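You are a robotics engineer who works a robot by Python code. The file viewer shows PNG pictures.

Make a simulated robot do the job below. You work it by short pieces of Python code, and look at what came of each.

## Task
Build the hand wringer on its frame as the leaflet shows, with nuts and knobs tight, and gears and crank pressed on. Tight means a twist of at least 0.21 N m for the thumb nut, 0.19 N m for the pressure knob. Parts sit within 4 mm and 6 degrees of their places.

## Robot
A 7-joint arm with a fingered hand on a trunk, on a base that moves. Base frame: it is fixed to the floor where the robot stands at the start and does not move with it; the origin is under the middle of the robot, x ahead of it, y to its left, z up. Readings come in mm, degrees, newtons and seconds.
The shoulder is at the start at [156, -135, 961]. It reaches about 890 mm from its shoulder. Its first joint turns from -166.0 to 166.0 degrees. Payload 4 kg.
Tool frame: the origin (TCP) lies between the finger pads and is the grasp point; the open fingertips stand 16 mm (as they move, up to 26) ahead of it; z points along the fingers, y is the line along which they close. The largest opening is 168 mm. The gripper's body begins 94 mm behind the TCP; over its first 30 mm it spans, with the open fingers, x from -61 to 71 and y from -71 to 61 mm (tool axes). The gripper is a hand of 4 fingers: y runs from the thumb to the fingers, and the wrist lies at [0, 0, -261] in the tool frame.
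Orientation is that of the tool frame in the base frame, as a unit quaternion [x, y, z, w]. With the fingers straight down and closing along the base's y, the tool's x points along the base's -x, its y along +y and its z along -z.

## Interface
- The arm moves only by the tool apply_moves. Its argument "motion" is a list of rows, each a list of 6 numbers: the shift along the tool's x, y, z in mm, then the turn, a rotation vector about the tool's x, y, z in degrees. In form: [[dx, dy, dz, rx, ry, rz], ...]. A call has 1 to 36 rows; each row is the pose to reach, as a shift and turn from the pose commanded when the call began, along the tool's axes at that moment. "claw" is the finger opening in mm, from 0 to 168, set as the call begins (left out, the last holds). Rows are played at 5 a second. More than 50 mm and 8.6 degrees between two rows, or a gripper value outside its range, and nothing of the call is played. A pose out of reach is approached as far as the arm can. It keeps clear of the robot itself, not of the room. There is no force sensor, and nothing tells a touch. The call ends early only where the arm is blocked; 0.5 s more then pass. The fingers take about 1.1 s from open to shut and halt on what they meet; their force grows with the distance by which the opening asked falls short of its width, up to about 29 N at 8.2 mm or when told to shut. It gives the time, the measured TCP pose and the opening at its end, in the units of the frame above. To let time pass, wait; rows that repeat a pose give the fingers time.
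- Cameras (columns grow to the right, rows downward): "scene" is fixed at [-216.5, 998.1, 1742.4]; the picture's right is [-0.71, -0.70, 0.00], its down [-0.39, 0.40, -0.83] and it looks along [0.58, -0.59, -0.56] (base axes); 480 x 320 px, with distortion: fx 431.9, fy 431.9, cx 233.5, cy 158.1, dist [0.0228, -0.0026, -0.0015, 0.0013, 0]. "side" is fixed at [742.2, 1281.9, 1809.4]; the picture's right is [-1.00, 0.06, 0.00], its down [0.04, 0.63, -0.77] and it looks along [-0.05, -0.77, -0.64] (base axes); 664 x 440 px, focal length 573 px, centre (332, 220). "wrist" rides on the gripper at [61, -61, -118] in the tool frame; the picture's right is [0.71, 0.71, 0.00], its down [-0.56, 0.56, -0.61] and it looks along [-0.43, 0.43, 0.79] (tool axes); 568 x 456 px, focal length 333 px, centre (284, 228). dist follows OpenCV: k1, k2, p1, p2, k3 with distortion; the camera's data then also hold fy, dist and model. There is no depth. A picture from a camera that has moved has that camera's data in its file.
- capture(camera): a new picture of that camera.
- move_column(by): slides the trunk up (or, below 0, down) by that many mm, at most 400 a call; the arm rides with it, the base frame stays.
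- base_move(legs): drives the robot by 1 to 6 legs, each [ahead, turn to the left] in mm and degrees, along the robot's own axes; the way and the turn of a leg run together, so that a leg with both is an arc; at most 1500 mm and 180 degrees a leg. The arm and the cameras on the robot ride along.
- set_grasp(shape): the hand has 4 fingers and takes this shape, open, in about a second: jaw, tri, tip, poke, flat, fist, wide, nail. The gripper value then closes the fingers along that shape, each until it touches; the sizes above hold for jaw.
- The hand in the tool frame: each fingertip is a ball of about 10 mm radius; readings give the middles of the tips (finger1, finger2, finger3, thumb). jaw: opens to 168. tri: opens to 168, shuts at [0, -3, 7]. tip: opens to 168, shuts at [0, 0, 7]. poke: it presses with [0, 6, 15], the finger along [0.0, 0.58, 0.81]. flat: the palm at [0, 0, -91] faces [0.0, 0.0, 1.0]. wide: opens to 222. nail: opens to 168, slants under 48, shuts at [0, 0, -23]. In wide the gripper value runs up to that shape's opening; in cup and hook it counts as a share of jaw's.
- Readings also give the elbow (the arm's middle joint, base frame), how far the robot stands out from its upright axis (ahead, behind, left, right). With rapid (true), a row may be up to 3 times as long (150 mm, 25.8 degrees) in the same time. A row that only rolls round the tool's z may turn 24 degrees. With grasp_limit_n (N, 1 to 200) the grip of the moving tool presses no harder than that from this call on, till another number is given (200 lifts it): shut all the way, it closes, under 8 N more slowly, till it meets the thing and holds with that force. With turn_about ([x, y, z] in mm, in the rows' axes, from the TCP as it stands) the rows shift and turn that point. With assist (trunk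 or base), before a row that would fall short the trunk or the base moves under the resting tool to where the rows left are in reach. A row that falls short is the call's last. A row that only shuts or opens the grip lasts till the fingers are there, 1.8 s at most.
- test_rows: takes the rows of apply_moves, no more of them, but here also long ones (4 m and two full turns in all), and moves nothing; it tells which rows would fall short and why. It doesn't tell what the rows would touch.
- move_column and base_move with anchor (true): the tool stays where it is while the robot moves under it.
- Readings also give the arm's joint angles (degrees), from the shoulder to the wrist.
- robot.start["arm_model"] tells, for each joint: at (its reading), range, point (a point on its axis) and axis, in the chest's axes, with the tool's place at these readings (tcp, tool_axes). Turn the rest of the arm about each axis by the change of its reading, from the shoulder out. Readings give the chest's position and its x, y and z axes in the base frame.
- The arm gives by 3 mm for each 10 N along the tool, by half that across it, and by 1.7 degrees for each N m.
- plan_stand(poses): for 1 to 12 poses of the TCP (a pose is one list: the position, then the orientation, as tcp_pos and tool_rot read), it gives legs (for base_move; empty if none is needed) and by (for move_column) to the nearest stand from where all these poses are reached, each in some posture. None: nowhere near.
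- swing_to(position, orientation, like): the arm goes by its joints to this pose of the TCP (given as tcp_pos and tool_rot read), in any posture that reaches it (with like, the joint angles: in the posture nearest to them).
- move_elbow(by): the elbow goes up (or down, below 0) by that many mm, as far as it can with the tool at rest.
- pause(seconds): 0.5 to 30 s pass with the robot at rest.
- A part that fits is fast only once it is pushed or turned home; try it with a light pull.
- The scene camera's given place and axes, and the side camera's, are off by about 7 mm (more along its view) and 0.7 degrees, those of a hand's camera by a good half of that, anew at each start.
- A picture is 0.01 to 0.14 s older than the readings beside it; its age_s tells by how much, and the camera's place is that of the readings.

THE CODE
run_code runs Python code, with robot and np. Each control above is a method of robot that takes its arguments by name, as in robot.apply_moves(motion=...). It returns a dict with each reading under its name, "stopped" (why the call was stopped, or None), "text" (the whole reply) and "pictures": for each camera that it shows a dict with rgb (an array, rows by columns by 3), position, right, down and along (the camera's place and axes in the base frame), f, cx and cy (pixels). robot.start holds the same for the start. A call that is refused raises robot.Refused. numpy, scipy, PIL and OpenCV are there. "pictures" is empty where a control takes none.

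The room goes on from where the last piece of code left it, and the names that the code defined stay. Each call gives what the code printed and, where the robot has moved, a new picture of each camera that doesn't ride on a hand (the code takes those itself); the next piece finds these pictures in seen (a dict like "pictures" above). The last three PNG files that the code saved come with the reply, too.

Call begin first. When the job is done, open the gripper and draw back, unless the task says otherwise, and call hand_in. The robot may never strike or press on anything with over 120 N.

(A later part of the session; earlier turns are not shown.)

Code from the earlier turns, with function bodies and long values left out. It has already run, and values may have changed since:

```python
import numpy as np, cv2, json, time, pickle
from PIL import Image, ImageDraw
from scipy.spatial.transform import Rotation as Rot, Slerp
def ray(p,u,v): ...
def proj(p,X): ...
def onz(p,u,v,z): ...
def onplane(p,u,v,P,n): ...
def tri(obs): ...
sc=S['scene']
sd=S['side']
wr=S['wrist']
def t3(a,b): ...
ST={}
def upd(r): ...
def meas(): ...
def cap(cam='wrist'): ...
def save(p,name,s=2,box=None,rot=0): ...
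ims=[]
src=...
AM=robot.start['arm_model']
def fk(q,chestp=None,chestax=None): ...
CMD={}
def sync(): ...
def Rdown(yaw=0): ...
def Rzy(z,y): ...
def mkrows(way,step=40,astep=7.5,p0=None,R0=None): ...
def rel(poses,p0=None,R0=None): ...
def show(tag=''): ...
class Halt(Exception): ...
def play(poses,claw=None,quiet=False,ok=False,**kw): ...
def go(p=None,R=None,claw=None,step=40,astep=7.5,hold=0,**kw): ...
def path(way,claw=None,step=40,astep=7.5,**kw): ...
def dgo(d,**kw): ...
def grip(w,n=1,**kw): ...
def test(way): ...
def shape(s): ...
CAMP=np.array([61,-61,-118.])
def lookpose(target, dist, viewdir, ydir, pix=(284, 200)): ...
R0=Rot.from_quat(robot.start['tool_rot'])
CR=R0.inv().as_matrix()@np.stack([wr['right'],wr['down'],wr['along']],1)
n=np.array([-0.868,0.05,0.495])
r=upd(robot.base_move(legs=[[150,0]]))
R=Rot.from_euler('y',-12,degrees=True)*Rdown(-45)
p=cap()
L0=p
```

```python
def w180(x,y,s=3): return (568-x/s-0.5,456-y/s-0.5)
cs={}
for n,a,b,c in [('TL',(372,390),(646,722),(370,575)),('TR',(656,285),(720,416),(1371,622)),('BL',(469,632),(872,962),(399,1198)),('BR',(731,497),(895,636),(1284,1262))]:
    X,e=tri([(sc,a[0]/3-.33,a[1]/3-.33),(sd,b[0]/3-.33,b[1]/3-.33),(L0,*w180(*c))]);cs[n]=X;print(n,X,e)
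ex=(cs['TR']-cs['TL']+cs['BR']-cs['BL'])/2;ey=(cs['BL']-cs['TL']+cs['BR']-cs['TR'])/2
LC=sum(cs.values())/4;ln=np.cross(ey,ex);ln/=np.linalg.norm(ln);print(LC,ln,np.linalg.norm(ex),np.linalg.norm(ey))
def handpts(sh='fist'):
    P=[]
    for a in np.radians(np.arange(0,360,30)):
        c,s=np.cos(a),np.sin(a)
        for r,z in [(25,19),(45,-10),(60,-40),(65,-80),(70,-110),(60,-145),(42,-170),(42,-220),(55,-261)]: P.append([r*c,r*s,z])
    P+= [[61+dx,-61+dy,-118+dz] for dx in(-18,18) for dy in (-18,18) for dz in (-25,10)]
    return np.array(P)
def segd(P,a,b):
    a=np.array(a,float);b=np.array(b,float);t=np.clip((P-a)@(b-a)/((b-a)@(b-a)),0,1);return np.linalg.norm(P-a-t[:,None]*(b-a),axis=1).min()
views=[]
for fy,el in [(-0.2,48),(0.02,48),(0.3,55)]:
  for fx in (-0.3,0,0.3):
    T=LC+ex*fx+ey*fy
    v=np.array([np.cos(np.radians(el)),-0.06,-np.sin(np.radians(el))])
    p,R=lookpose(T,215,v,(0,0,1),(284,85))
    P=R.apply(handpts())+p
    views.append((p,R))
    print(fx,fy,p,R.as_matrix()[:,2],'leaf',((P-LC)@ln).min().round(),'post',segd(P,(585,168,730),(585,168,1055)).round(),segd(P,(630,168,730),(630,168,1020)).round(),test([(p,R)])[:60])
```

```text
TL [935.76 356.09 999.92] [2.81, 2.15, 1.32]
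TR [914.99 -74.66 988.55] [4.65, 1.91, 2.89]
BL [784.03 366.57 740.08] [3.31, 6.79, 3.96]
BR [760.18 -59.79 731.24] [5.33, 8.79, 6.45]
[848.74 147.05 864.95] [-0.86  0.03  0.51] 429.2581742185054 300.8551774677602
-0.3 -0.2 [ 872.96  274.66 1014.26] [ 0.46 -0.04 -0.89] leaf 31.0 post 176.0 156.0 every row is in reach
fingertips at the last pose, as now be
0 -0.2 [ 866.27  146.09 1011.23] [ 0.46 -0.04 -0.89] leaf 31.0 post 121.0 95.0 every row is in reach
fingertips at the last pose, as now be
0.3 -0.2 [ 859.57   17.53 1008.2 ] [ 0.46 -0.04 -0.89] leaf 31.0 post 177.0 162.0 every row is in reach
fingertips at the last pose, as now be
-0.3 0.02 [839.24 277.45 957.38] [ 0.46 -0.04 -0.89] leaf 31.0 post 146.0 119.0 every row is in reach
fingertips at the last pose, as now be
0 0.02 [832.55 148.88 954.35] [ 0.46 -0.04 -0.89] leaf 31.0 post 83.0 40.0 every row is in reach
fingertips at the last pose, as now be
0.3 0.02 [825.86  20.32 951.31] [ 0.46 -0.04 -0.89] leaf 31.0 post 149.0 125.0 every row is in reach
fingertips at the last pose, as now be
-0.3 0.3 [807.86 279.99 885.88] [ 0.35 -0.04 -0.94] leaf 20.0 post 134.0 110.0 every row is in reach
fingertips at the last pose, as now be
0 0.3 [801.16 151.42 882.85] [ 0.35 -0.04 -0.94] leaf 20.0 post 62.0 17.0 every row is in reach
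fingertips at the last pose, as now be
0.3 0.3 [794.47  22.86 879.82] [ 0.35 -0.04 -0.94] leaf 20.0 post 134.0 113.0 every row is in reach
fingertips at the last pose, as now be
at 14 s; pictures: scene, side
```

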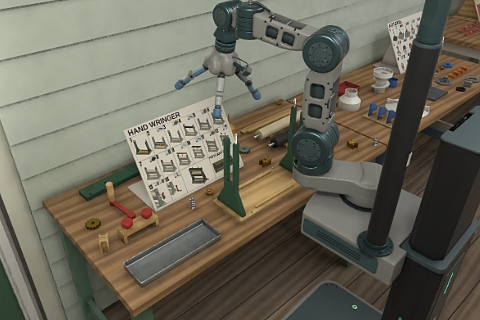

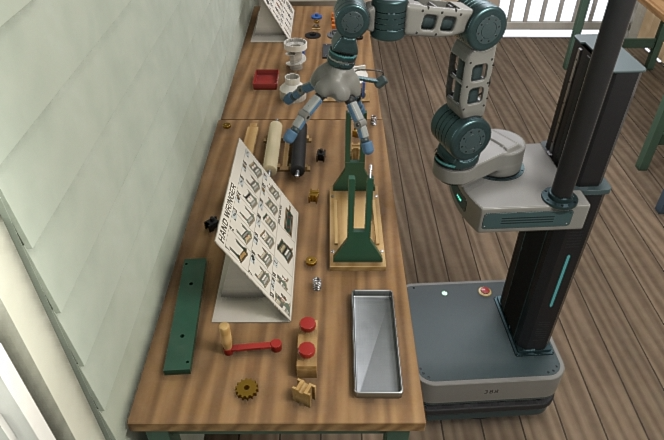

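```python
def rectify(p,O,ux,uy,w,h,s):
    xs,ys=np.meshgrid(np.arange(int(w*s))/s,np.arange(int(h*s))/s)
    X=np.array(O)+xs[...,None]*np.array(ux)+ys[...,None]*np.array(uy)
    uv=proj(p,X.reshape(-1,3)).reshape(xs.shape+(2,)).astype(np.float32)-0.5
    return cv2.remap(p['rgb'],uv[...,0],uv[...,1],cv2.INTER_LANCZOS4)
ux=ex/np.linalg.norm(ex);uy=ey/np.linalg.norm(ey)
shape('fist')
LV=[]
for fx,fy in [(-0.25,-0.2),(0.25,-0.2),(0.25,0.03),(-0.25,0.03)]:
    T=LC+ex*fx+ey*fy
    v=np.array([np.cos(np.radians(48)),-0.06,-np.sin(np.radians(48))])
    p,R=lookpose(T,220,v,(0,0,1),(284,85))
    if not LV: go(p+[0,0,90],R)
    go(p,R); c=cap(); LV.append((c,T))
ims=[rectify(c,T-ux*125-uy*50,ux,uy,250,100,6.5) for c,T in LV]
Image.fromarray(np.vstack(ims[:2])).save('a.png');Image.fromarray(np.vstack([ims[3],ims[2]])).save('b.png')
```

```text
t 17.7 tcp [ 868.1  251.4 1105.9] err [-0.41 -2.13 -1.57] [ 0.1   0.12 -0.23] w 0.0 q [-35.0, 7.6, 29.5, 62.5, 30.7, 60.9, -43.0] chz 1100.2 
 t 18.8 tcp [ 871.4  251.7 1016.5] err [ 2.89 -1.83 -0.97] [-0.07  0.05 -0.16] w 0.0 q [-34.7, 8.8, 30.0, 79.9, 19.5, 44.5, -30.9] chz 1100.2 
 t 20.6 tcp [ 856.4   39.8 1011.8] err [-0.95  0.55 -0.62] [-0.04  0.18 -0.1 ] w 0.0 q [-21.0, 21.7, 15.4, 102.1, 2.4, 35.2, -42.6] chz 1099.9 
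 t 21.4 tcp [821.9  44.9 951.5] err [-0.2   2.73 -1.44] [-0.07  0.05 -0.16] w 0.0 q [-22.7, 23.6, 15.0, 116.4, 2.1, 21.2, -42.1] chz 1099.9 
 t 23.3 tcp [832.7 253.2 956.1] err [-0.55 -3.25 -1.9 ] [-0.    0.16 -0.25] w 0.0 q [-38.1, 11.7, 27.4, 96.6, 16.4, 31.2, -25.2] chz 1099.9
at 23 s; pictures: scene, side, a.png, b.png
```

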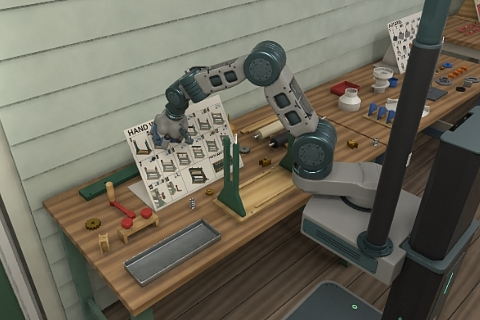

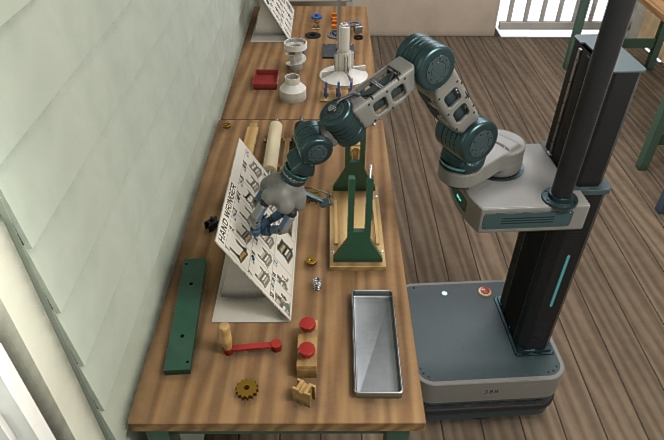

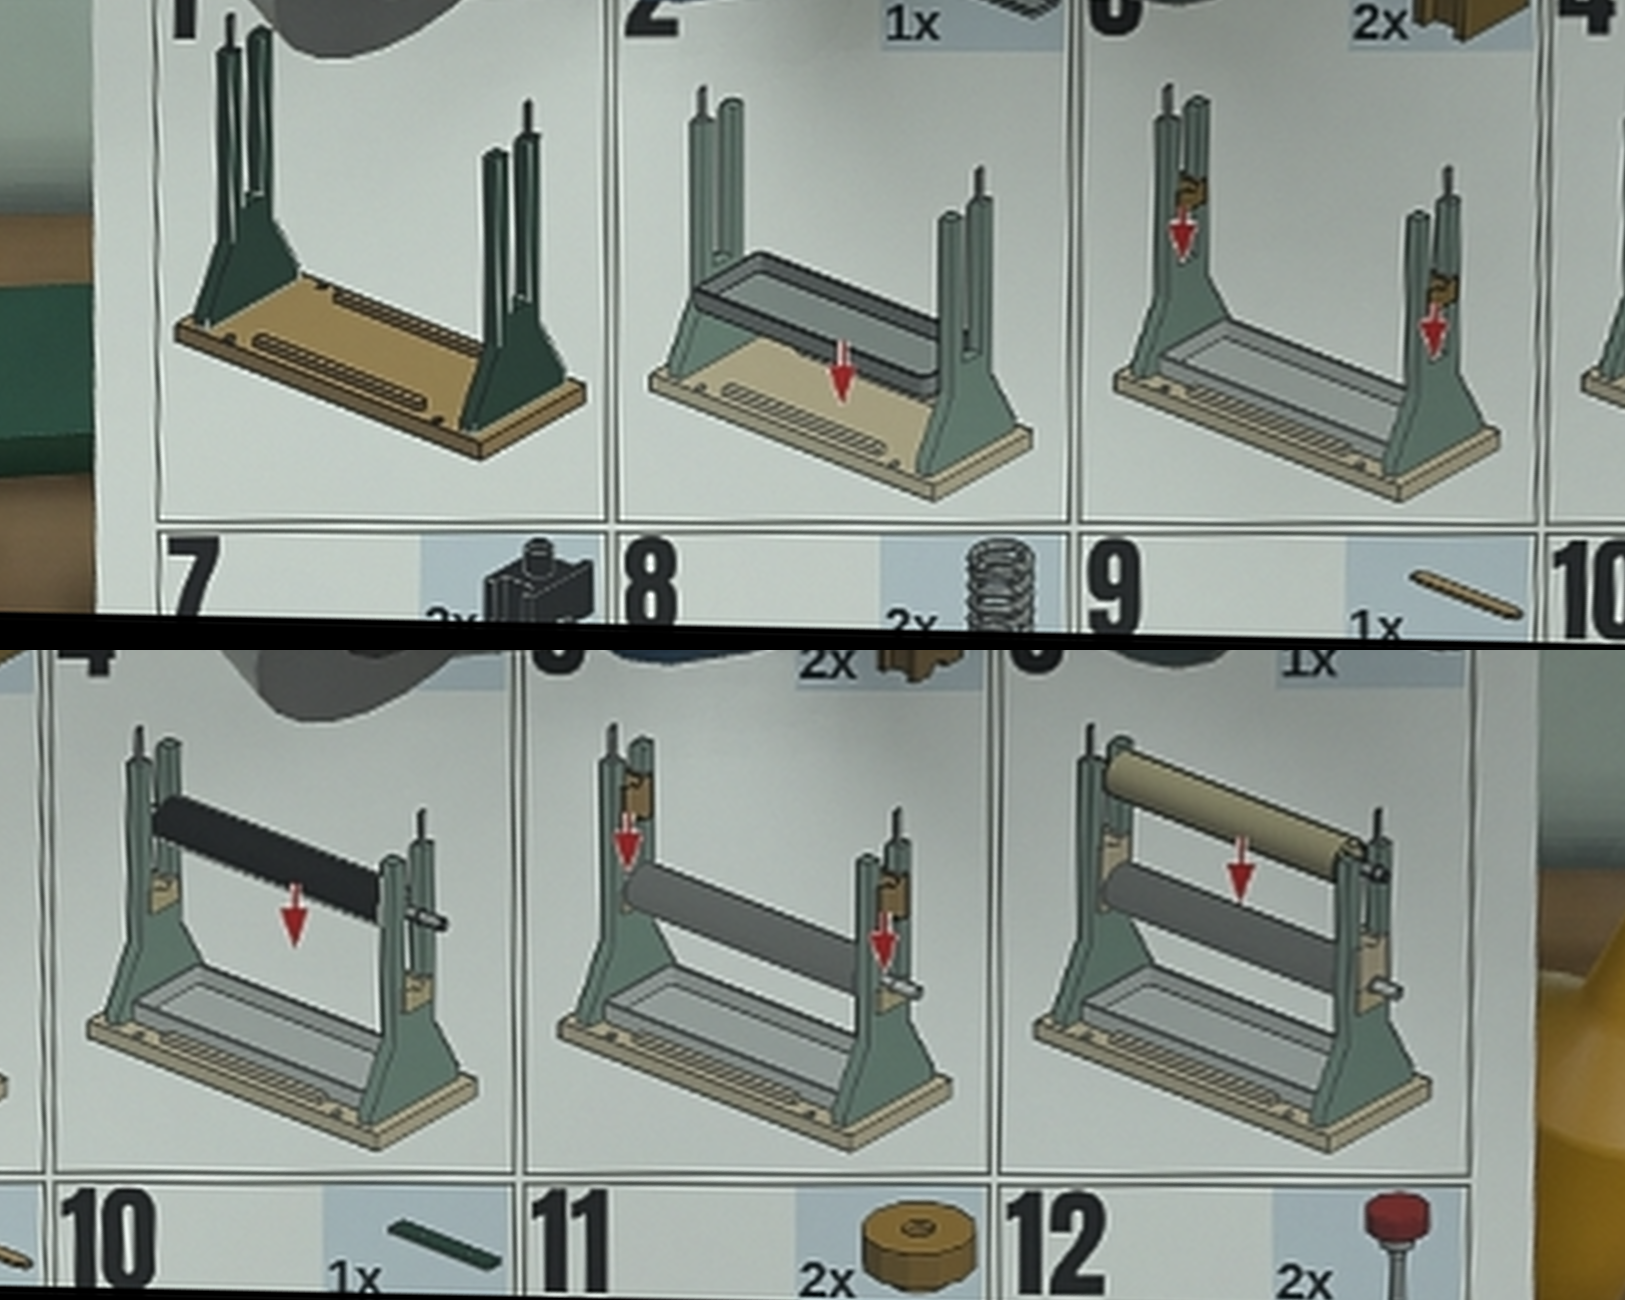

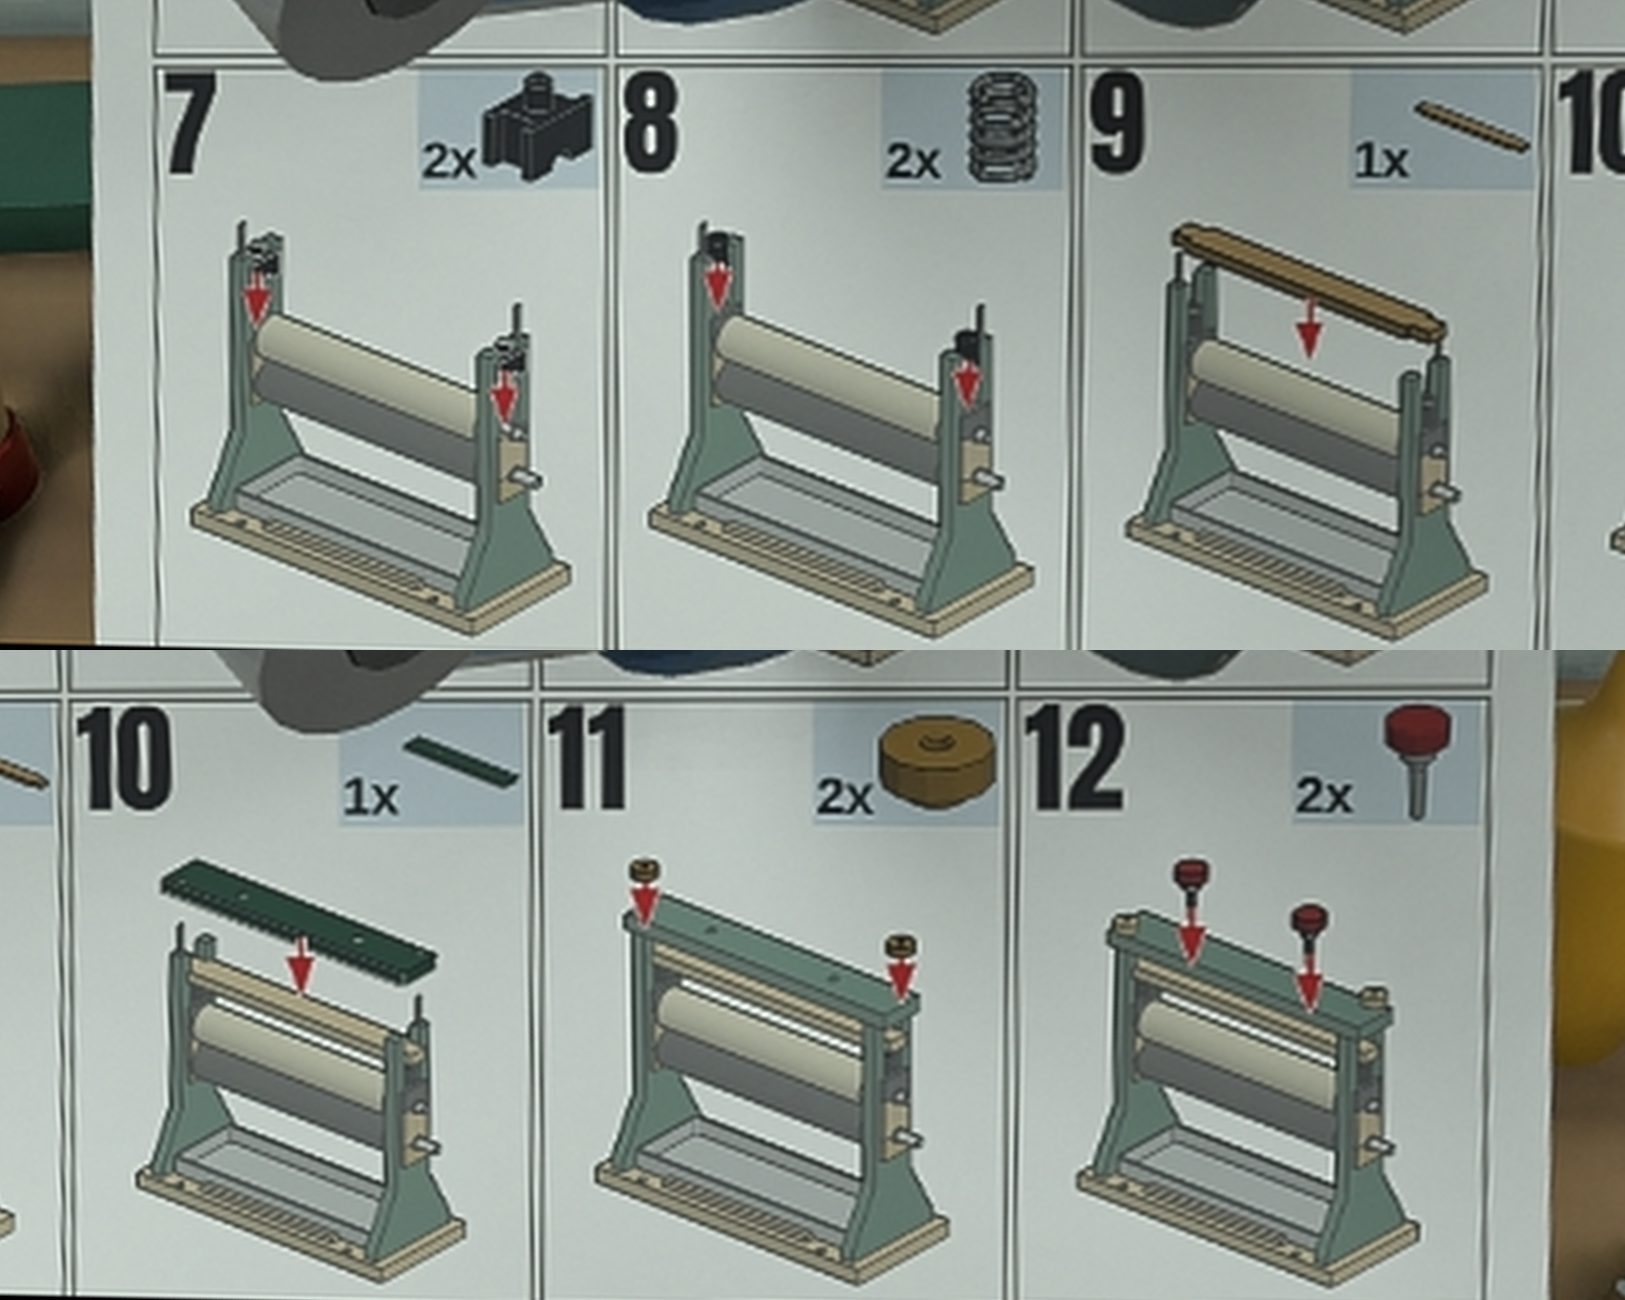

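```python
LV2=[]
def lv(fx,fy,el,d,pix=85):
    T=LC+ex*fx+ey*fy
    v=np.array([np.cos(np.radians(el)),-0.06,-np.sin(np.radians(el))])
    p,R=lookpose(T,d,v,(0,0,1),(284,pix)); return p,R,T
p,R,T=lv(-0.29,0.31,52,222); go(p,R); LV2.append((cap(),T))
p,R,T=lv(-0.27,-0.2,48,230); go(p,R)
p,R,T=lv(0.27,-0.2,48,230); go(p,R)
p,R,T=lv(0.27,0.31,52,222); go(p,R); LV2.append((cap(),T))
p,R,T=lv(0.1,-0.33,48,215); go(p+[-30,-60,0],R); go(p,R); LV2.append((cap(),T))
ims=[rectify(c,T-ux*125-uy*50,ux,uy,250,100,7.5) for c,T in LV2]
Image.fromarray(np.vstack(ims[:2])).save('a.png');Image.fromarray(ims[2]).save('b.png')
go(p+[-20,0,70],R)
```

```text
t 24.5 tcp [798.  274.2 889.8] err [ 1.15 -2.52  1.32] [ 0.06 -0.37  0.2 ] w 0.0 q [-42.6, 14.7, 33.0, 101.6, 13.9, 24.5, -20.0] chz 1100.6 
 t 25.8 tcp [ 862.6  259.3 1025.7] err [ 0.33 -3.4   0.61] [-0.1   0.21 -0.28] w 0.0 q [-37.5, 11.0, 29.1, 79.4, 20.4, 46.0, -31.4] chz 1100.6 
 t 27.5 tcp [ 849.5   29.4 1020. ] err [-0.73 -1.88  0.37] [-0.07  0.05 -0.16] w 0.0 q [-21.4, 24.3, 13.6, 102.7, 1.3, 36.3, -43.9] chz 1099.2 
 t 28.8 tcp [781.9  35.9 882.1] err [-2.46 -0.83 -0.73] [ 0.03 -0.07 -0.18] w 0.0 q [-23.5, 26.7, 20.4, 124.3, 0.9, 11.9, -43.1] chz 1100.1 
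 t 31.0 tcp [ 851.5   42.3 1043.6] err [-2.46  0.71 -0.24] [ 0.02  0.17 -0.35] w 0.0 q [-20.9, 21.1, 12.3, 99.6, 2.9, 40.8, -42.6] chz 1100.1 
 t 31.9 tcp [ 883.7  103.3 1043.4] err [-0.26  1.71 -0.44] [ 0.04  0.26 -0.24] w 0.0 q [-24.3, 16.2, 20.7, 88.1, 8.5, 44.3, -39.1] chz 1100.1 
 t 33.0 tcp [ 864.2  102.7 1113.8] err [ 0.24  1.11 -0.04] [ 0.1   0.12 -0.23] w 0.0 q [-26.4, 18.4, 15.1, 82.0, 10.6, 55.7, -42.1] chz 1100.5
at 33 s; pictures: scene, side, a.png, b.png
```

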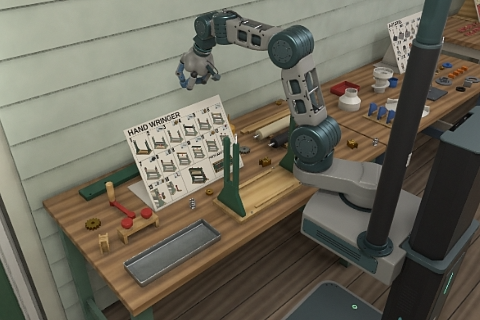

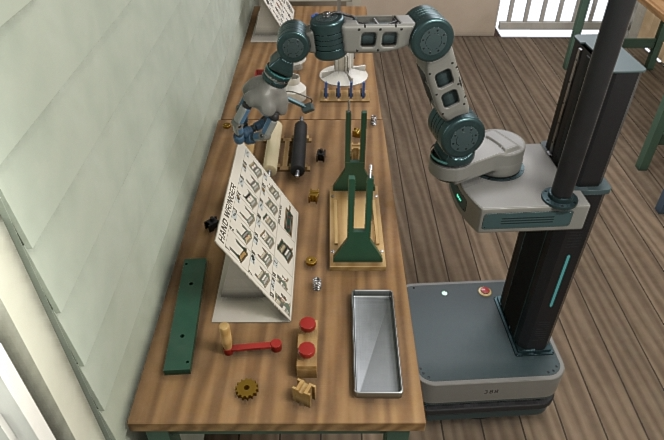

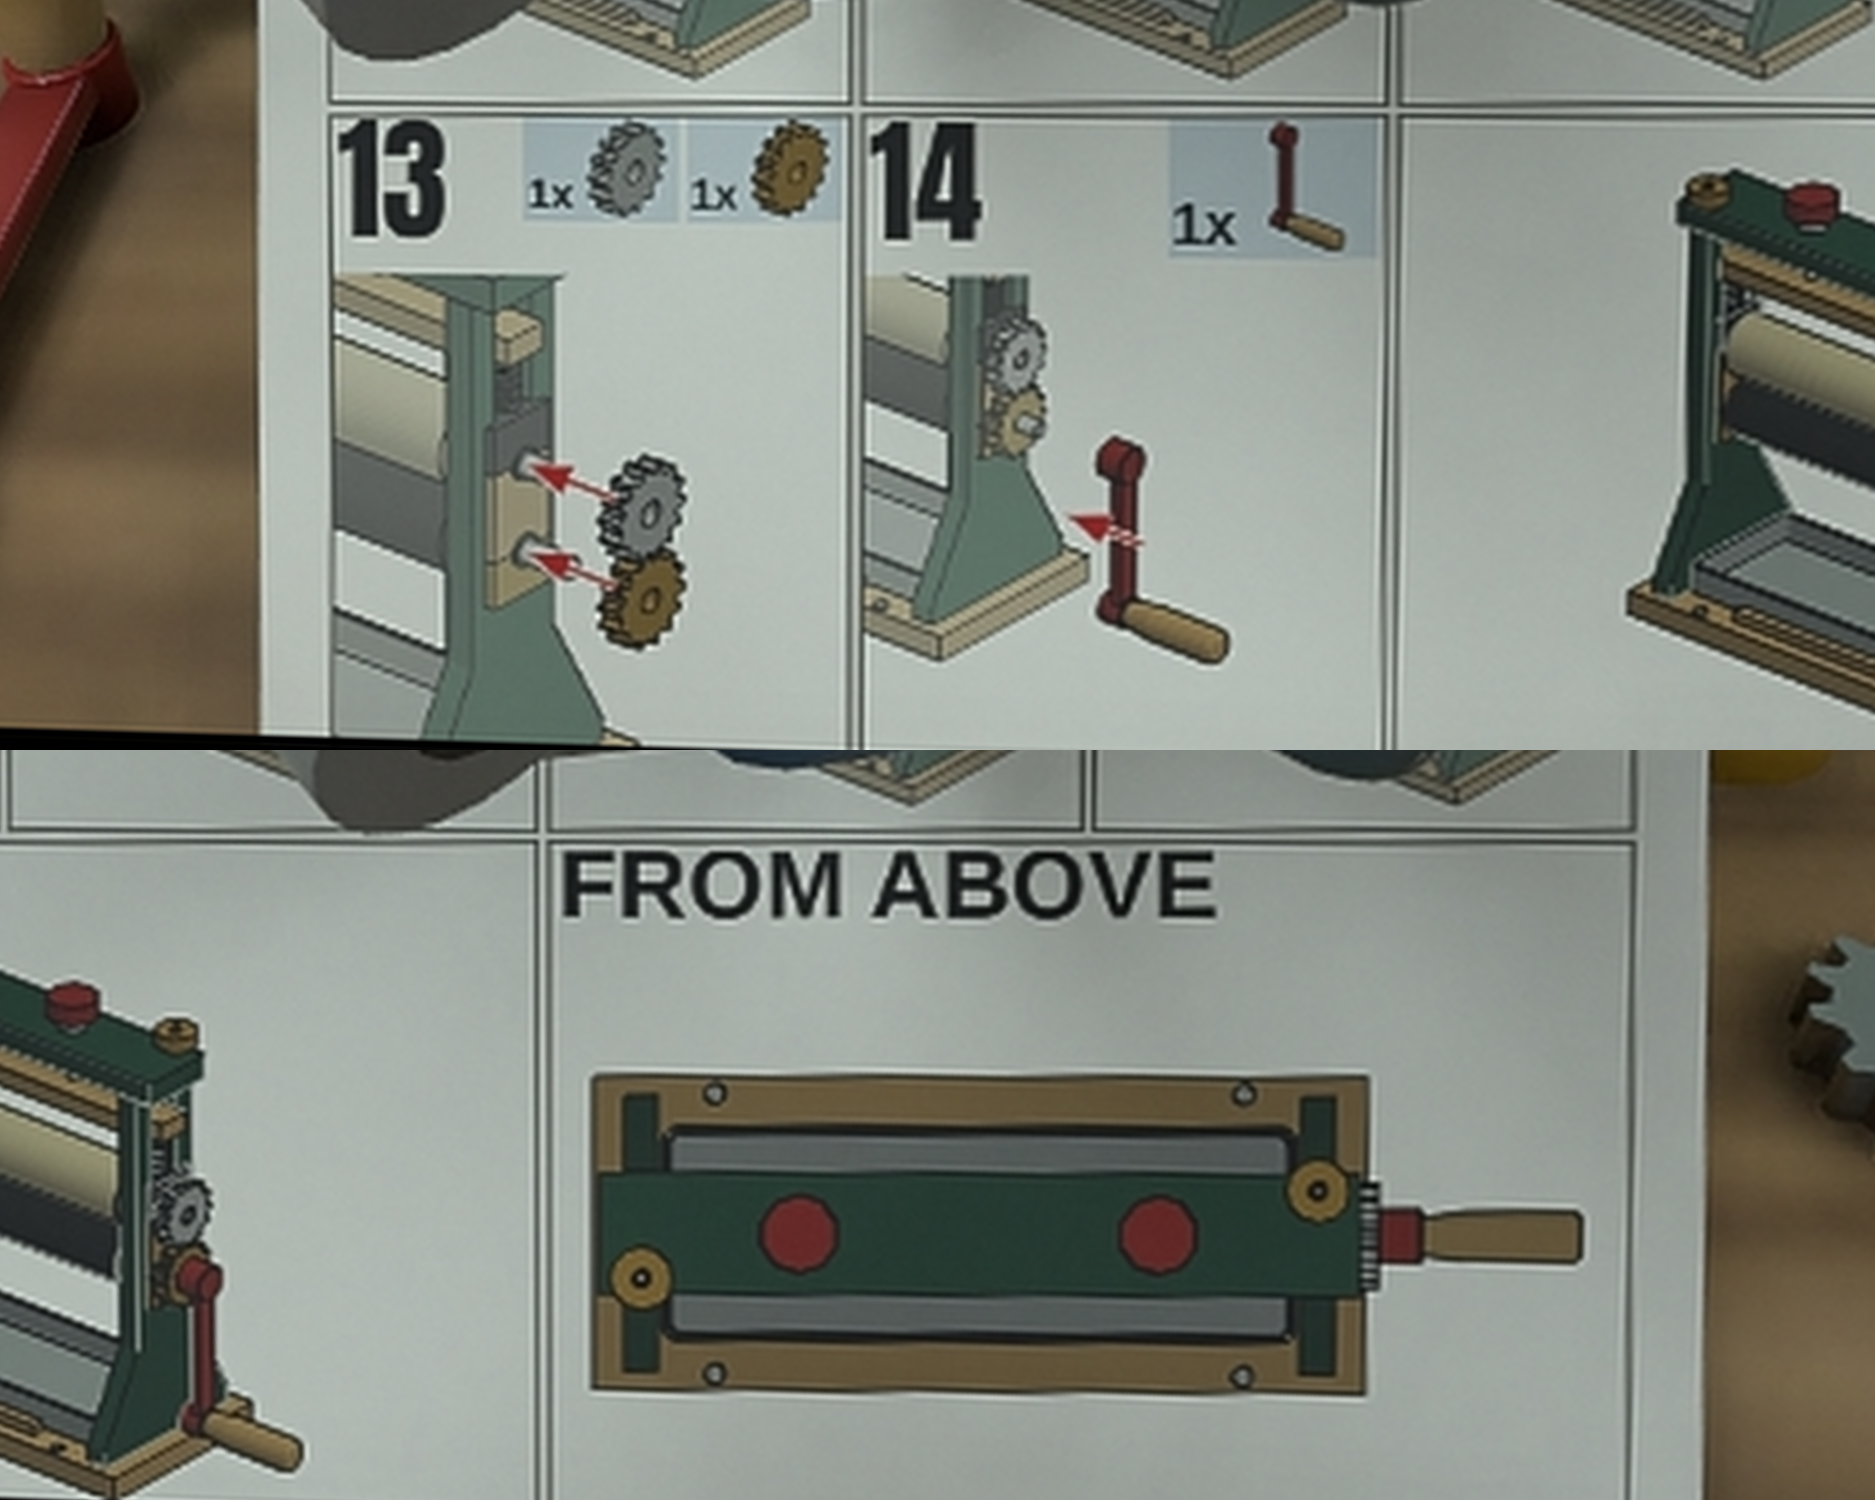

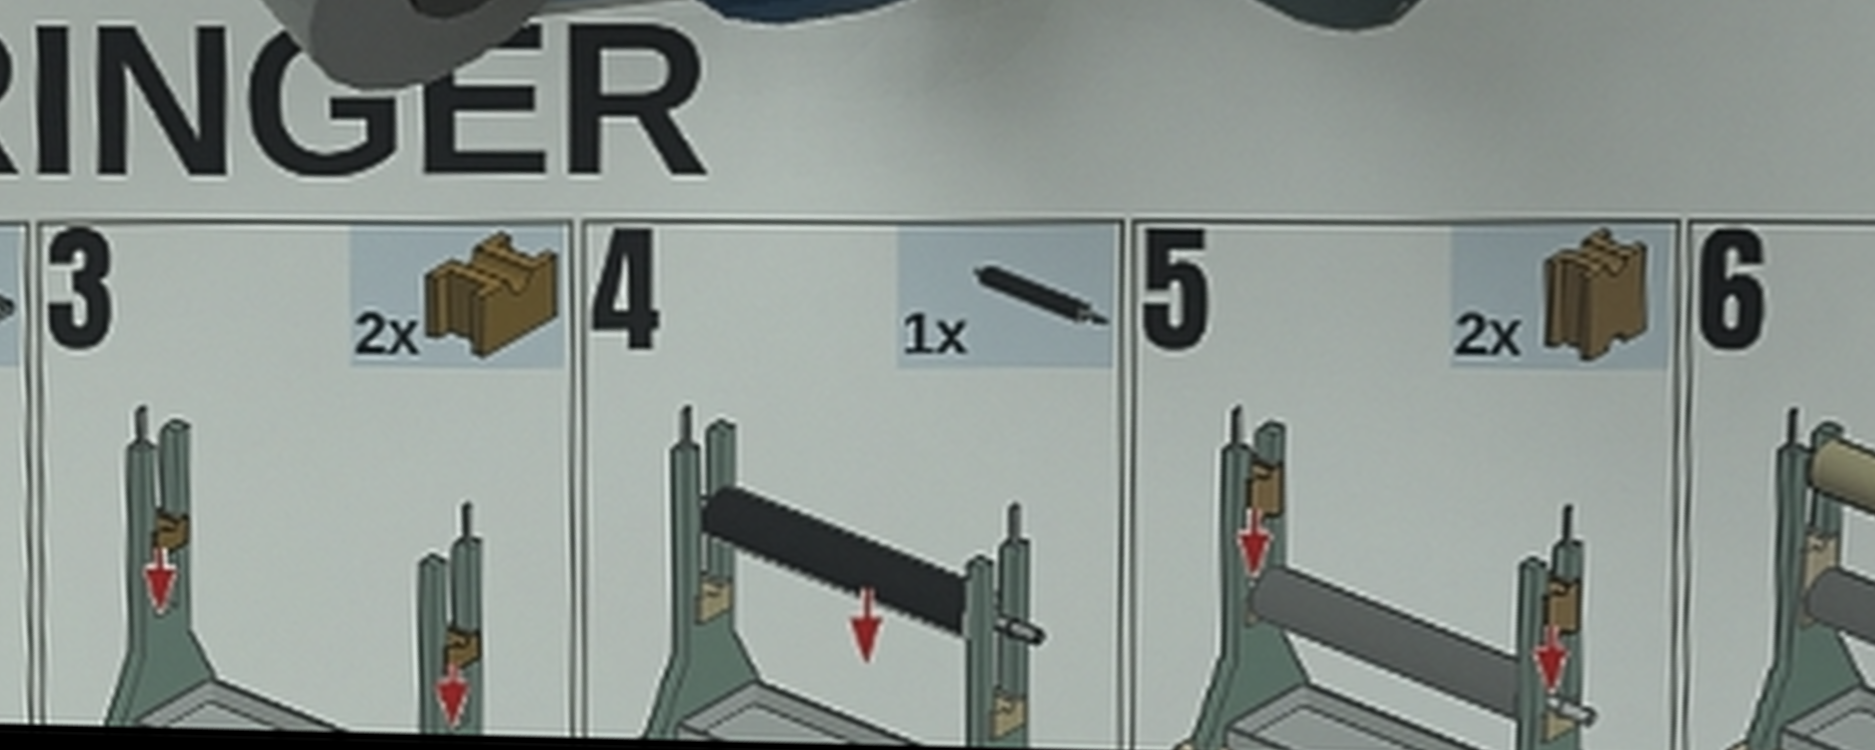

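```python
src=r'''
def handmodel(sh=None,w=None):
    # spheres (centre, radius) in the tool frame
    S=[([0,0,-125],52),([0,0,-175],38),([0,0,-215],38),([0,0,-261],45),([61,-61,-122],22),([45,-45,-150],18),([25,-25,-170],15)]
    tips=np.array(ST['fingertips'],float)
    for b,t in zip([(48,0,-105),(0,48,-105),(-48,0,-105),(0,-48,-105)],tips):
        b=np.array(b,float)
        for s in np.linspace(0,1,7): S.append((b+(t-b)*s,22-11*s))
    return np.array([s[0] for s in S],float),np.array([s[1] for s in S],float)
OBS={}
def addbox(name,c,h,yaw=-2.9,R=None): OBS[name]=(np.array(c,float),np.array(h,float),Rot.from_euler('z',yaw,degrees=True) if R is None else R)
def clear(P,r,skip=()):
    out={}
    for n,(c,h,R) in OBS.items():
        if n in skip: continue
        q=np.abs(R.inv().apply(P-c))-h
        d=np.linalg.norm(np.maximum(q,0),axis=1)+np.minimum(q.max(1),0)-r
        out[n]=float(d.min())
    return out
def hclear(poses,skip=(),top=3):
    C,r=handmodel();best={}
    for p,R in poses:
        for n,d in clear(R.apply(C)+p,r,skip).items(): best[n]=min(best.get(n,1e9),d)
    return [(n,round(d)) for n,d in sorted(best.items(),key=lambda x:x[1])[:top]]
def armclear(skip=(),top=3):
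    J,t,R=fk(ST['joint angles']);P=[];r=[]
    for i,rad in [(0,70),(1,70),(2,60),(3,55),(4,55),(5,50)]:
        for s in np.linspace(0,1,6): P.append(J[i]+(J[i+1]-J[i])*s);r.append(rad)
    return [(n,round(d)) for n,d in sorted(clear(np.array(P),np.array(r),skip).items(),key=lambda x:x[1])[:top]]
'''
open('h4.py','w').write(src); exec(src)
addbox('table',[790,0,710],[310,630,22])
addbox('wall',[1200,0,1200],[100,2000,1200])
addbox('postL',[606,167,890],[34,12,163]);addbox('postR',[589,-158,890],[34,12,163])
addbox('footL',[606,167,780],[62,12,55]);addbox('footR',[589,-158,780],[62,12,55])
addbox('leaf',LC,[216,152,3],R=Rot.from_matrix(np.stack([ux,np.cross(-ln,ux),-ln],1)))
addbox('leafback',[930,145,860],[22,216,135])
addbox('oil',[960,-110,810],[40,40,80])
shape('wide')
plan=[]
for (fx,fy,yaw,pitch,roll,dist) in [(0,0,-45,10,0,360),(0.1,0.1,-90,15,0,420),(-0.1,0,-135,25,0,400),(-0.1,0,-170,30,0,380),(0,0,-100,30,15,380),(0.1,0,-20,20,-15,400),(0,0,10,15,0,420),(0,0,45,25,0,400),(0,0,85,30,0,400),(0.2,0,0,25,15,380)]:
    R=Rot.from_euler('x',roll,degrees=True)*Rot.from_euler('y',-pitch,degrees=True)*Rdown(yaw)
    v=R.apply(CR@np.array([0,-0.25,1]));v/=np.linalg.norm(v)
    T=LC+ex*fx+ey*fy
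    while True:
        p=T-v*dist-R.apply(CAMP)
        if hclear([(p,R)])[0][1]>40: break
        dist+=10
    plan.append((p,R));print(p,dist,round(np.degrees(np.arccos(-v@ln))),hclear([(p,R)]))
prev=(CMD['p'],CMD['R'])
for p,R in plan:
    print(hclear(mkrows([(p,R)],p0=prev[0],R0=prev[1])),test([(p,R)])[:100].split('\n')[0]);prev=(p,R)
```

```text
[ 753.74  147.87 1062.75] 360 25 [('postL', 48), ('leafback', 100), ('leaf', 113)]
[ 675.26  182.4  1128.68] 480 30 [('postL', 41), ('leafback', 197), ('leaf', 206)]
[ 747.04  265.29 1091.  ] 400 40 [('postL', 46), ('leafback', 144), ('leaf', 152)]
[ 770.22  244.54 1084.44] 380 46 [('postL', 61), ('leafback', 132), ('leaf', 135)]
[ 635.48  168.8  1127.11] 480 19 [('postL', 42), ('postR', 226), ('footL', 237)]
[ 631.38  131.12 1149.53] 500 18 [('postL', 46), ('postR', 195), ('leafback', 254)]
[ 732.86   79.23 1109.46] 420 36 [('postL', 80), ('leafback', 143), ('leaf', 152)]
[ 731.5    59.55 1114.06] 430 42 [('postL', 43), ('postR', 142), ('leafback', 168)]
[ 766.17   88.72 1103.5 ] 400 49 [('postL', 64), ('leafback', 158), ('leaf', 169)]
[ 612.99  -96.68 1117.47] 520 32 [('postR', 44), ('postL', 169), ('footR', 235)]
[('postL', 48), ('leafback', 96), ('leaf', 104)] every row is in reach
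[('postL', 26), ('leafback', 117), ('leaf', 127)] every row is in reach
[('postL', 39), ('leafback', 144), ('leaf', 152)] every row is in reach
[('postL', 47), ('leafback', 132), ('leaf', 135)] every row is in reach
[('postL', 7), ('leafback', 145), ('leaf', 150)] every row is in reach
[('postL', 41), ('postR', 194), ('footL', 237)] every row is in reach
[('postL', 43), ('leafback', 143), ('leaf', 152)] every row is in reach
[('postL', 43), ('postR', 142), ('leafback', 148)] every row is in reach
[('postL', 42), ('postR', 146), ('leafback', 158)] every row is in reach
[('postR', 43), ('postL', 59), ('leafback', 164)] every row is in reach
at 34 s; pictures: scene, side
```

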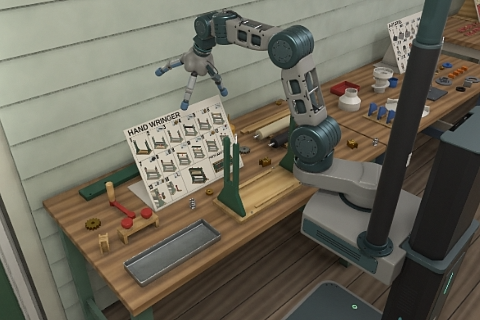

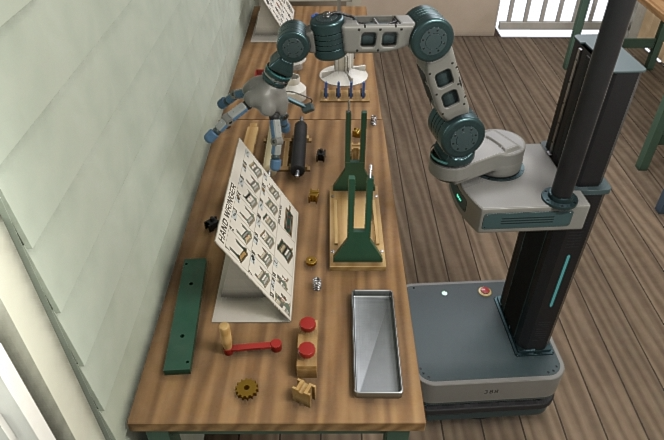

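```python
def sgo(p,R=None,minc=30,skip=(),**kw):
    R=CMD['R'] if R is None else R; p=np.array(p,float)
    c0=min(hclear([(CMD['p'],CMD['R'])],skip)[0][1],hclear([(p,R)],skip)[0][1])
    for up in (0,30,60,100,150,220,300,400):
        zt=max(p[2],CMD['p'][2])+up-30
        way=[(p,R)] if up==0 else [([*CMD['p'][:2],zt],CMD['R']),([*p[:2],zt],R),(p,R)]
        if hclear(mkrows(way,10,3),skip)[0][1]>=min(minc,c0-2): return path(way,**kw)
    raise Halt('no clear path')
CAL=[]
for p,R in plan:
    sgo(p,R); c=cap(); CAL.append(c); print(armclear())
Image.fromarray(np.vstack([np.hstack([c['rgb'] for c in CAL[i:i+4]]+[np.zeros_like(CAL[0]['rgb'])]*(4-len(CAL[i:i+4]))) for i in (0,4,8)])).save('a.png')
```

```text
t 35.4 tcp [ 756.   147.3 1059.6] err [ 2.26 -0.57 -3.15] [-0.08 -0.15 -0.26] w 221.4 q [-29.5, 17.8, 9.1, 95.5, 5.2, 65.3, -38.0] chz 1100.5 
[('postL', 161), ('footL', 208), ('postR', 233)]
 t 37.2 tcp [ 677.8  180.1 1127.2] err [ 2.54 -2.3  -1.48] [ 0.12 -0.19 -0.31] w 221.4 q [-40.7, 22.2, -8.1, 102.6, 14.2, 70.5, 4.8] chz 1100.5 
[('postL', 173), ('footL', 215), ('table', 254)]
 t 39.1 tcp [ 749.2  264.2 1090.7] err [ 2.16 -1.09 -0.3 ] [-0.22  0.27 -0.16] w 221.4 q [-48.1, 20.2, 7.0, 96.2, 19.5, 53.1, 55.1] chz 1100.5 
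[('postL', 179), ('footL', 224), ('table', 261)]
 t 40.9 tcp [ 770.6  243.8 1082.9] err [ 0.38 -0.74 -1.54] [-0.   -0.14 -0.14] w 221.4 q [-49.4, 25.8, 5.8, 101.3, 16.1, 43.7, 89.6] chz 1100.6 
[('postL', 159), ('footL', 226), ('table', 262)]
 t 43.8 tcp [ 637.1  168.3 1125. ] err [ 1.62 -0.5  -2.11] [-0.07  0.03 -0.13] w 221.4 q [-28.6, 26.6, -37.5, 132.1, -19.7, 52.4, 35.3] chz 1100.2 
[('postL', 162), ('footL', 208), ('postR', 231)]
 t 46.8 tcp [ 632.2  130.7 1148.5] err [ 0.82 -0.42 -1.03] [0.1  0.33 0.13] w 221.4 q [-58.4, 32.6, -9.9, 103.3, 54.9, 63.6, -101.4] chz 1100.2 
[('postL', 208), ('footL', 241), ('table', 270)]
 t 48.2 tcp [ 733.4   80.8 1110. ] err [0.54 1.57 0.54] [-0.04 -0.11 -0.17] w 221.4 q [-30.6, 31.2, -1.7, 99.5, -0.2, 67.2, -100.4] chz 1100.5 
[('postL', 163), ('footL', 209), ('postR', 237)]
 t 49.7 tcp [ 735.4   58.4 1113.3] err [ 3.9  -1.15 -0.76] [ 0.04 -0.12 -0.06] w 221.4 q [-27.2, 31.6, -12.0, 112.0, -3.4, 55.0, -136.2] chz 1100.5 
[('postL', 162), ('footL', 208), ('postR', 227)]
 t 52.4 tcp [ 768.2   86.2 1103.1] err [ 2.03 -2.52 -0.4 ] [0.18 0.31 0.02] w 221.4 q [-12.8, 0.2, -10.6, 114.9, 8.7, 46.2, -170.4] chz 1100.7 
[('postL', 166), ('postR', 189), ('footL', 213)]
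 t 55.4 tcp [ 614.7  -95.4 1116.8] err [ 1.71  1.28 -0.67] [-0.01 -0.02 -0.21] w 221.4 q [34.6, 8.5, -28.8, 127.6, -58.5, 57.2, -73.3] chz 1100.7 
[('postR', 147), ('footR', 196), ('table', 246)]
at 55 s; pictures: scene, side
```

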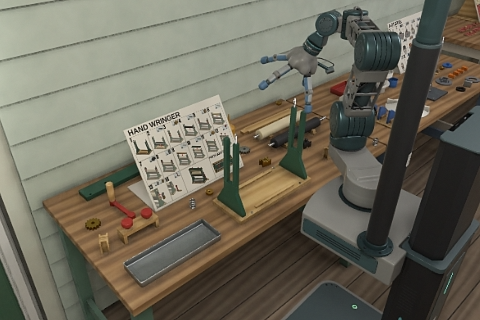

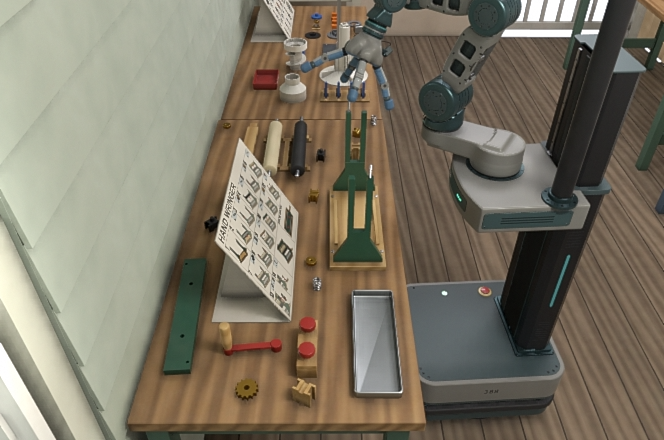

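```python
from scipy.optimize import least_squares
views=[L0]+CAL+[c for c,T in LV+LV2]
O=LC-ux*230-uy*165; S_=2.0
def gray(a): return cv2.cvtColor(a,cv2.COLOR_RGB2GRAY).astype(np.float32)
rects=[gray(rectify(c,O,ux,uy,460,330,S_)) for c in views]
ref=rects[1]
feats=cv2.goodFeaturesToTrack(cv2.GaussianBlur(ref,(0,0),2),250,0.02,22)[:,0].astype(int)
feats=[f for f in feats if 50<f[0]<870 and 50<f[1]<610]
obsl=[]
for vi,(c,im) in enumerate(zip(views,rects)):
    n=0
    im=cv2.GaussianBlur(im,(0,0),1.0 if vi<11 else 1.8); rf=cv2.GaussianBlur(ref,(0,0),1.0)
    for fi,(x,y) in enumerate(feats):
        h=20;m=26
        t=rf[y-h:y+h+1,x-h:x+h+1];w=im[y-h-m:y+h+m+1,x-h-m:x+h+m+1]
        if w.shape!=(2*(h+m)+1,)*2: continue
        s=cv2.matchTemplate(w,t,cv2.TM_CCOEFF_NORMED);j,i=np.unravel_index(s.argmax(),s.shape)
        if s[j,i]<0.88 or min(i,j)==0 or max(i,j)==2*m: continue
        dx=0.5*(s[j,i-1]-s[j,i+1])/(s[j,i-1]-2*s[j,i]+s[j,i+1]);dy=0.5*(s[j-1,i]-s[j+1,i])/(s[j-1,i]-2*s[j,i]+s[j+1,i])
        X=O+ux*(x+i-m+dx)/S_+uy*(y+j-m+dy)/S_
        obsl.append((vi,fi,*proj(c,X)));n+=1
    print(vi,n,end='; ')
obsl=np.array(obsl);vi_=obsl[:,0].astype(int);fi_=obsl[:,1].astype(int)
def camM(c): 
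    M=np.stack([c['right'],c['down'],c['along']],1);U,_,V=np.linalg.svd(M);return U@V
Ms=np.array([camM(c) for c in views]);Ps=np.array([c['position'] for c in views])
refuv=np.array([proj(views[1],O+ux*x/S_+uy*y/S_) for x,y in feats])
def model(x,pv=None):
    dR=Rot.from_rotvec(np.radians(x[:3])).as_matrix();M=Ms@dR;P=Ps+Ms@x[3:6];f=333.3*(1+x[9]/100)
    if pv is not None:
        P=P+pv[:,:3];M=Rot.from_rotvec(np.radians(pv[:,3:])).as_matrix()@M
    n=ln+ux*x[6]/100+uy*x[7]/100;C=LC+ln*x[8]
    d=np.c_[(refuv-[284,228])/f,np.ones(len(refuv))]@M[1].T
    X=P[1]+d*((C-P[1])@n/(d@n))[:,None]
    Y=np.einsum('nij,ni->nj',M[vi_],X[fi_]-P[vi_])
    return (Y[:,:2]/Y[:,2:]*f+[284,228]-obsl[:,2:])
print('\nbefore',np.sqrt((model(np.zeros(10))**2).mean()))
sol=least_squares(lambda x:np.r_[model(x).ravel(),x[9]*1000],np.zeros(10),loss='soft_l1',f_scale=0.5);e=model(sol.x);print(sol.x,np.sqrt((e**2).mean()))
for v in range(len(views)): print(v,e[vi_==v].mean(0),e[vi_==v].std(0))
nv=len(views)
def f2(x): 
    pv=x[10:].reshape(nv,6);return np.r_[model(x[:10],pv).ravel()/0.3,(pv/[.4,.4,.4,.06,.06,.06]).ravel(),x[9]/0.5]
s2=least_squares(f2,np.r_[sol.x,np.zeros(nv*6)],loss='soft_l1',f_scale=2);print(s2.x[:10]);print(s2.x[10:].reshape(nv,6));print(np.sqrt(np.diag(np.linalg.inv(s2.jac.T@s2.jac)))[:10]); print(np.sqrt((model(s2.x[:10],s2.x[10:].reshape(nv,6))**2).mean()))
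```

```text
0 216; 1 223; 2 205; 3 198; 4 146; 5 203; 6 216; 7 200; 8 187; 9 202; 10 143; 11 57; 12 55; 13 64; 14 74; 15 58; 16 42; 17 61; 
before 4.741429100841439
[ 0.23 -0.21 -0.76 -0.59  2.81  0.66 -2.08  1.2  11.77 -0.  ] 2.747785983465619
0 [0.12 0.32] [0.2  0.15]
1 [0. 0.] [0.01 0.01]
2 [-1.01 -0.29] [0.63 1.39]
3 [-0.51  0.21] [1.96 3.41]
4 [0.79 0.25] [0.74 2.63]
5 [0.36 0.74] [1.18 0.55]
6 [-0.26 -0.78] [0.07 0.07]
7 [0.28 0.49] [1.67 2.3 ]
8 [-0.18 -0.25] [0.22 0.93]
9 [0.35 0.45] [1.95 1.36]
10 [-0.47 -0.22] [0.65 0.92]
11 [-2.37 -2.17] [5.16 5.85]
12 [ 0.47 -0.44] [7.65 6.72]
13 [2.13 3.  ] [7.25 7.28]
14 [-1.68  0.56] [4.59 4.8 ]
15 [-0.34  1.13] [3.46 5.2 ]
16 [-1.58  0.89] [5.11 4.99]
17 [ 0.74 -2.03] [4.55 6.33]
[ 0.03 -0.25 -0.64 -0.58 -0.11  4.72 -2.04  1.17 10.69 -0.08]
[[ 0.45  0.28  0.03  0.01 -0.02  0.03]
 [ 0.14 -0.03  1.67  0.05  0.09  0.03]
 [-1.01  0.2   0.23  0.05  0.03 -0.06]
 [ 0.59  0.02 -0.14  0.08  0.11 -0.07]
 [ 0.66 -0.5   0.41  0.01  0.03  0.03]
 [ 0.13 -0.38  0.08  0.   -0.05 -0.01]
 [-0.08 -0.16 -0.07 -0.01  0.09 -0.01]
 [ 0.2   0.34  0.03  0.03 -0.03  0.01]
 [ 0.44  0.39 -0.16 -0.08 -0.02  0.03]
 [-0.62  0.44  0.64 -0.03 -0.   -0.  ]
 [-0.04  0.23 -0.56 -0.08 -0.01 -0.04]
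 [-1.86 -0.18 -0.97 -0.11 -0.11 -0.2 ]
 [ 0.83 -1.7   0.78  0.31  0.48  0.29]
 [ 0.16  0.26 -0.08  0.25 -0.13  0.23]
 [-0.11 -1.07 -0.17 -0.11 -0.09 -0.06]
 [-0.96  0.87 -1.24 -0.31 -0.68 -0.21]
 [-0.8  -0.32  0.24  0.04 -0.27  0.07]
 [ 0.35  0.2  -0.44  0.07  0.28  0.  ]]
[0.02 0.04 0.06 0.22 0.55 0.81 0.09 0.05 0.75 0.07]
2.6572158984213656
at 55 s; pictures: none, as the robot has not moved
```

```python
e=model(s2.x[:10],s2.x[10:].reshape(nv,6))
for v in range(nv): print(v,np.median(np.abs(e[vi_==v]),0),(np.linalg.norm(e[vi_==v],axis=1)>1).sum(),end=' | ')
keep=np.linalg.norm(e,axis=1)<0.8
obsl=obsl[keep];vi_=vi_[keep];fi_=fi_[keep]
def f2(x): 
    pv=x[10:].reshape(nv,6);return np.r_[model(x[:10],pv).ravel()/0.2,(pv/[.4,.4,.4,.06,.06,.06]).ravel(),x[9]/0.5]
s2=least_squares(f2,s2.x,loss='soft_l1',f_scale=2);print('\n',s2.x[:10]);print(s2.x[10:].reshape(nv,6));print(np.sqrt(np.diag(np.linalg.inv(s2.jac.T@s2.jac)))[:10]); print(np.sqrt((model(s2.x[:10],s2.x[10:].reshape(nv,6))**2).mean()))
```

```text
0 [0.05 0.03] 0 | 1 [0. 0.] 0 | 2 [0.05 0.05] 5 | 3 [0.07 0.05] 9 | 4 [0.04 0.05] 3 | 5 [0.04 0.04] 4 | 6 [0.04 0.04] 0 | 7 [0.04 0.04] 8 | 8 [0.04 0.04] 2 | 9 [0.07 0.05] 4 | 10 [0.04 0.05] 1 | 11 [0.23 0.2 ] 13 | 12 [0.34 0.28] 15 | 13 [0.24 0.23] 18 | 14 [0.23 0.14] 14 | 15 [0.24 0.25] 11 | 16 [0.15 0.18] 4 | 17 [0.25 0.16] 12 | 
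 [ 0.09 -0.19 -0.76 -0.84  0.52  3.78 -1.94  1.26 11.   -0.02]
[[ 0.25  0.41  0.06 -0.01 -0.04  0.03]
 [-0.19  0.14  1.37  0.03  0.04  0.02]
 [-1.19 -0.11  0.39  0.04  0.04 -0.02]
 [ 0.1   0.22 -0.13  0.06  0.07 -0.07]
 [ 0.46 -0.36  0.2  -0.02  0.02  0.02]
 [ 0.07 -0.54  0.32 -0.   -0.04  0.01]
 [-0.2  -0.39  0.1   0.    0.08  0.01]
 [-0.06  0.33  0.04  0.03 -0.04  0.02]
 [ 0.4   0.3  -0.09 -0.07 -0.01  0.05]
 [-0.41  0.48  0.65 -0.04  0.05  0.02]
 [-0.42 -0.19 -0.39 -0.06 -0.05 -0.04]
 [-1.75 -0.47 -0.63  0.07  0.04 -0.07]
 [ 0.16 -0.1  -0.31  0.05  0.03 -0.02]
 [ 0.67  1.13 -0.13  0.1  -0.07  0.06]
 [-0.12 -1.05 -0.32 -0.05 -0.03 -0.01]
 [ 0.51 -0.14 -0.09 -0.06 -0.05 -0.03]
 [ 0.09 -0.22  0.34 -0.02 -0.07 -0.01]
 [ 0.35  0.74 -1.22  0.01  0.06 -0.03]]
[0.02 0.04 0.05 0.2  0.52 0.76 0.07 0.04 0.71 0.05]
0.08866520731381826
at 55 s; pictures: none, as the robot has not moved
```

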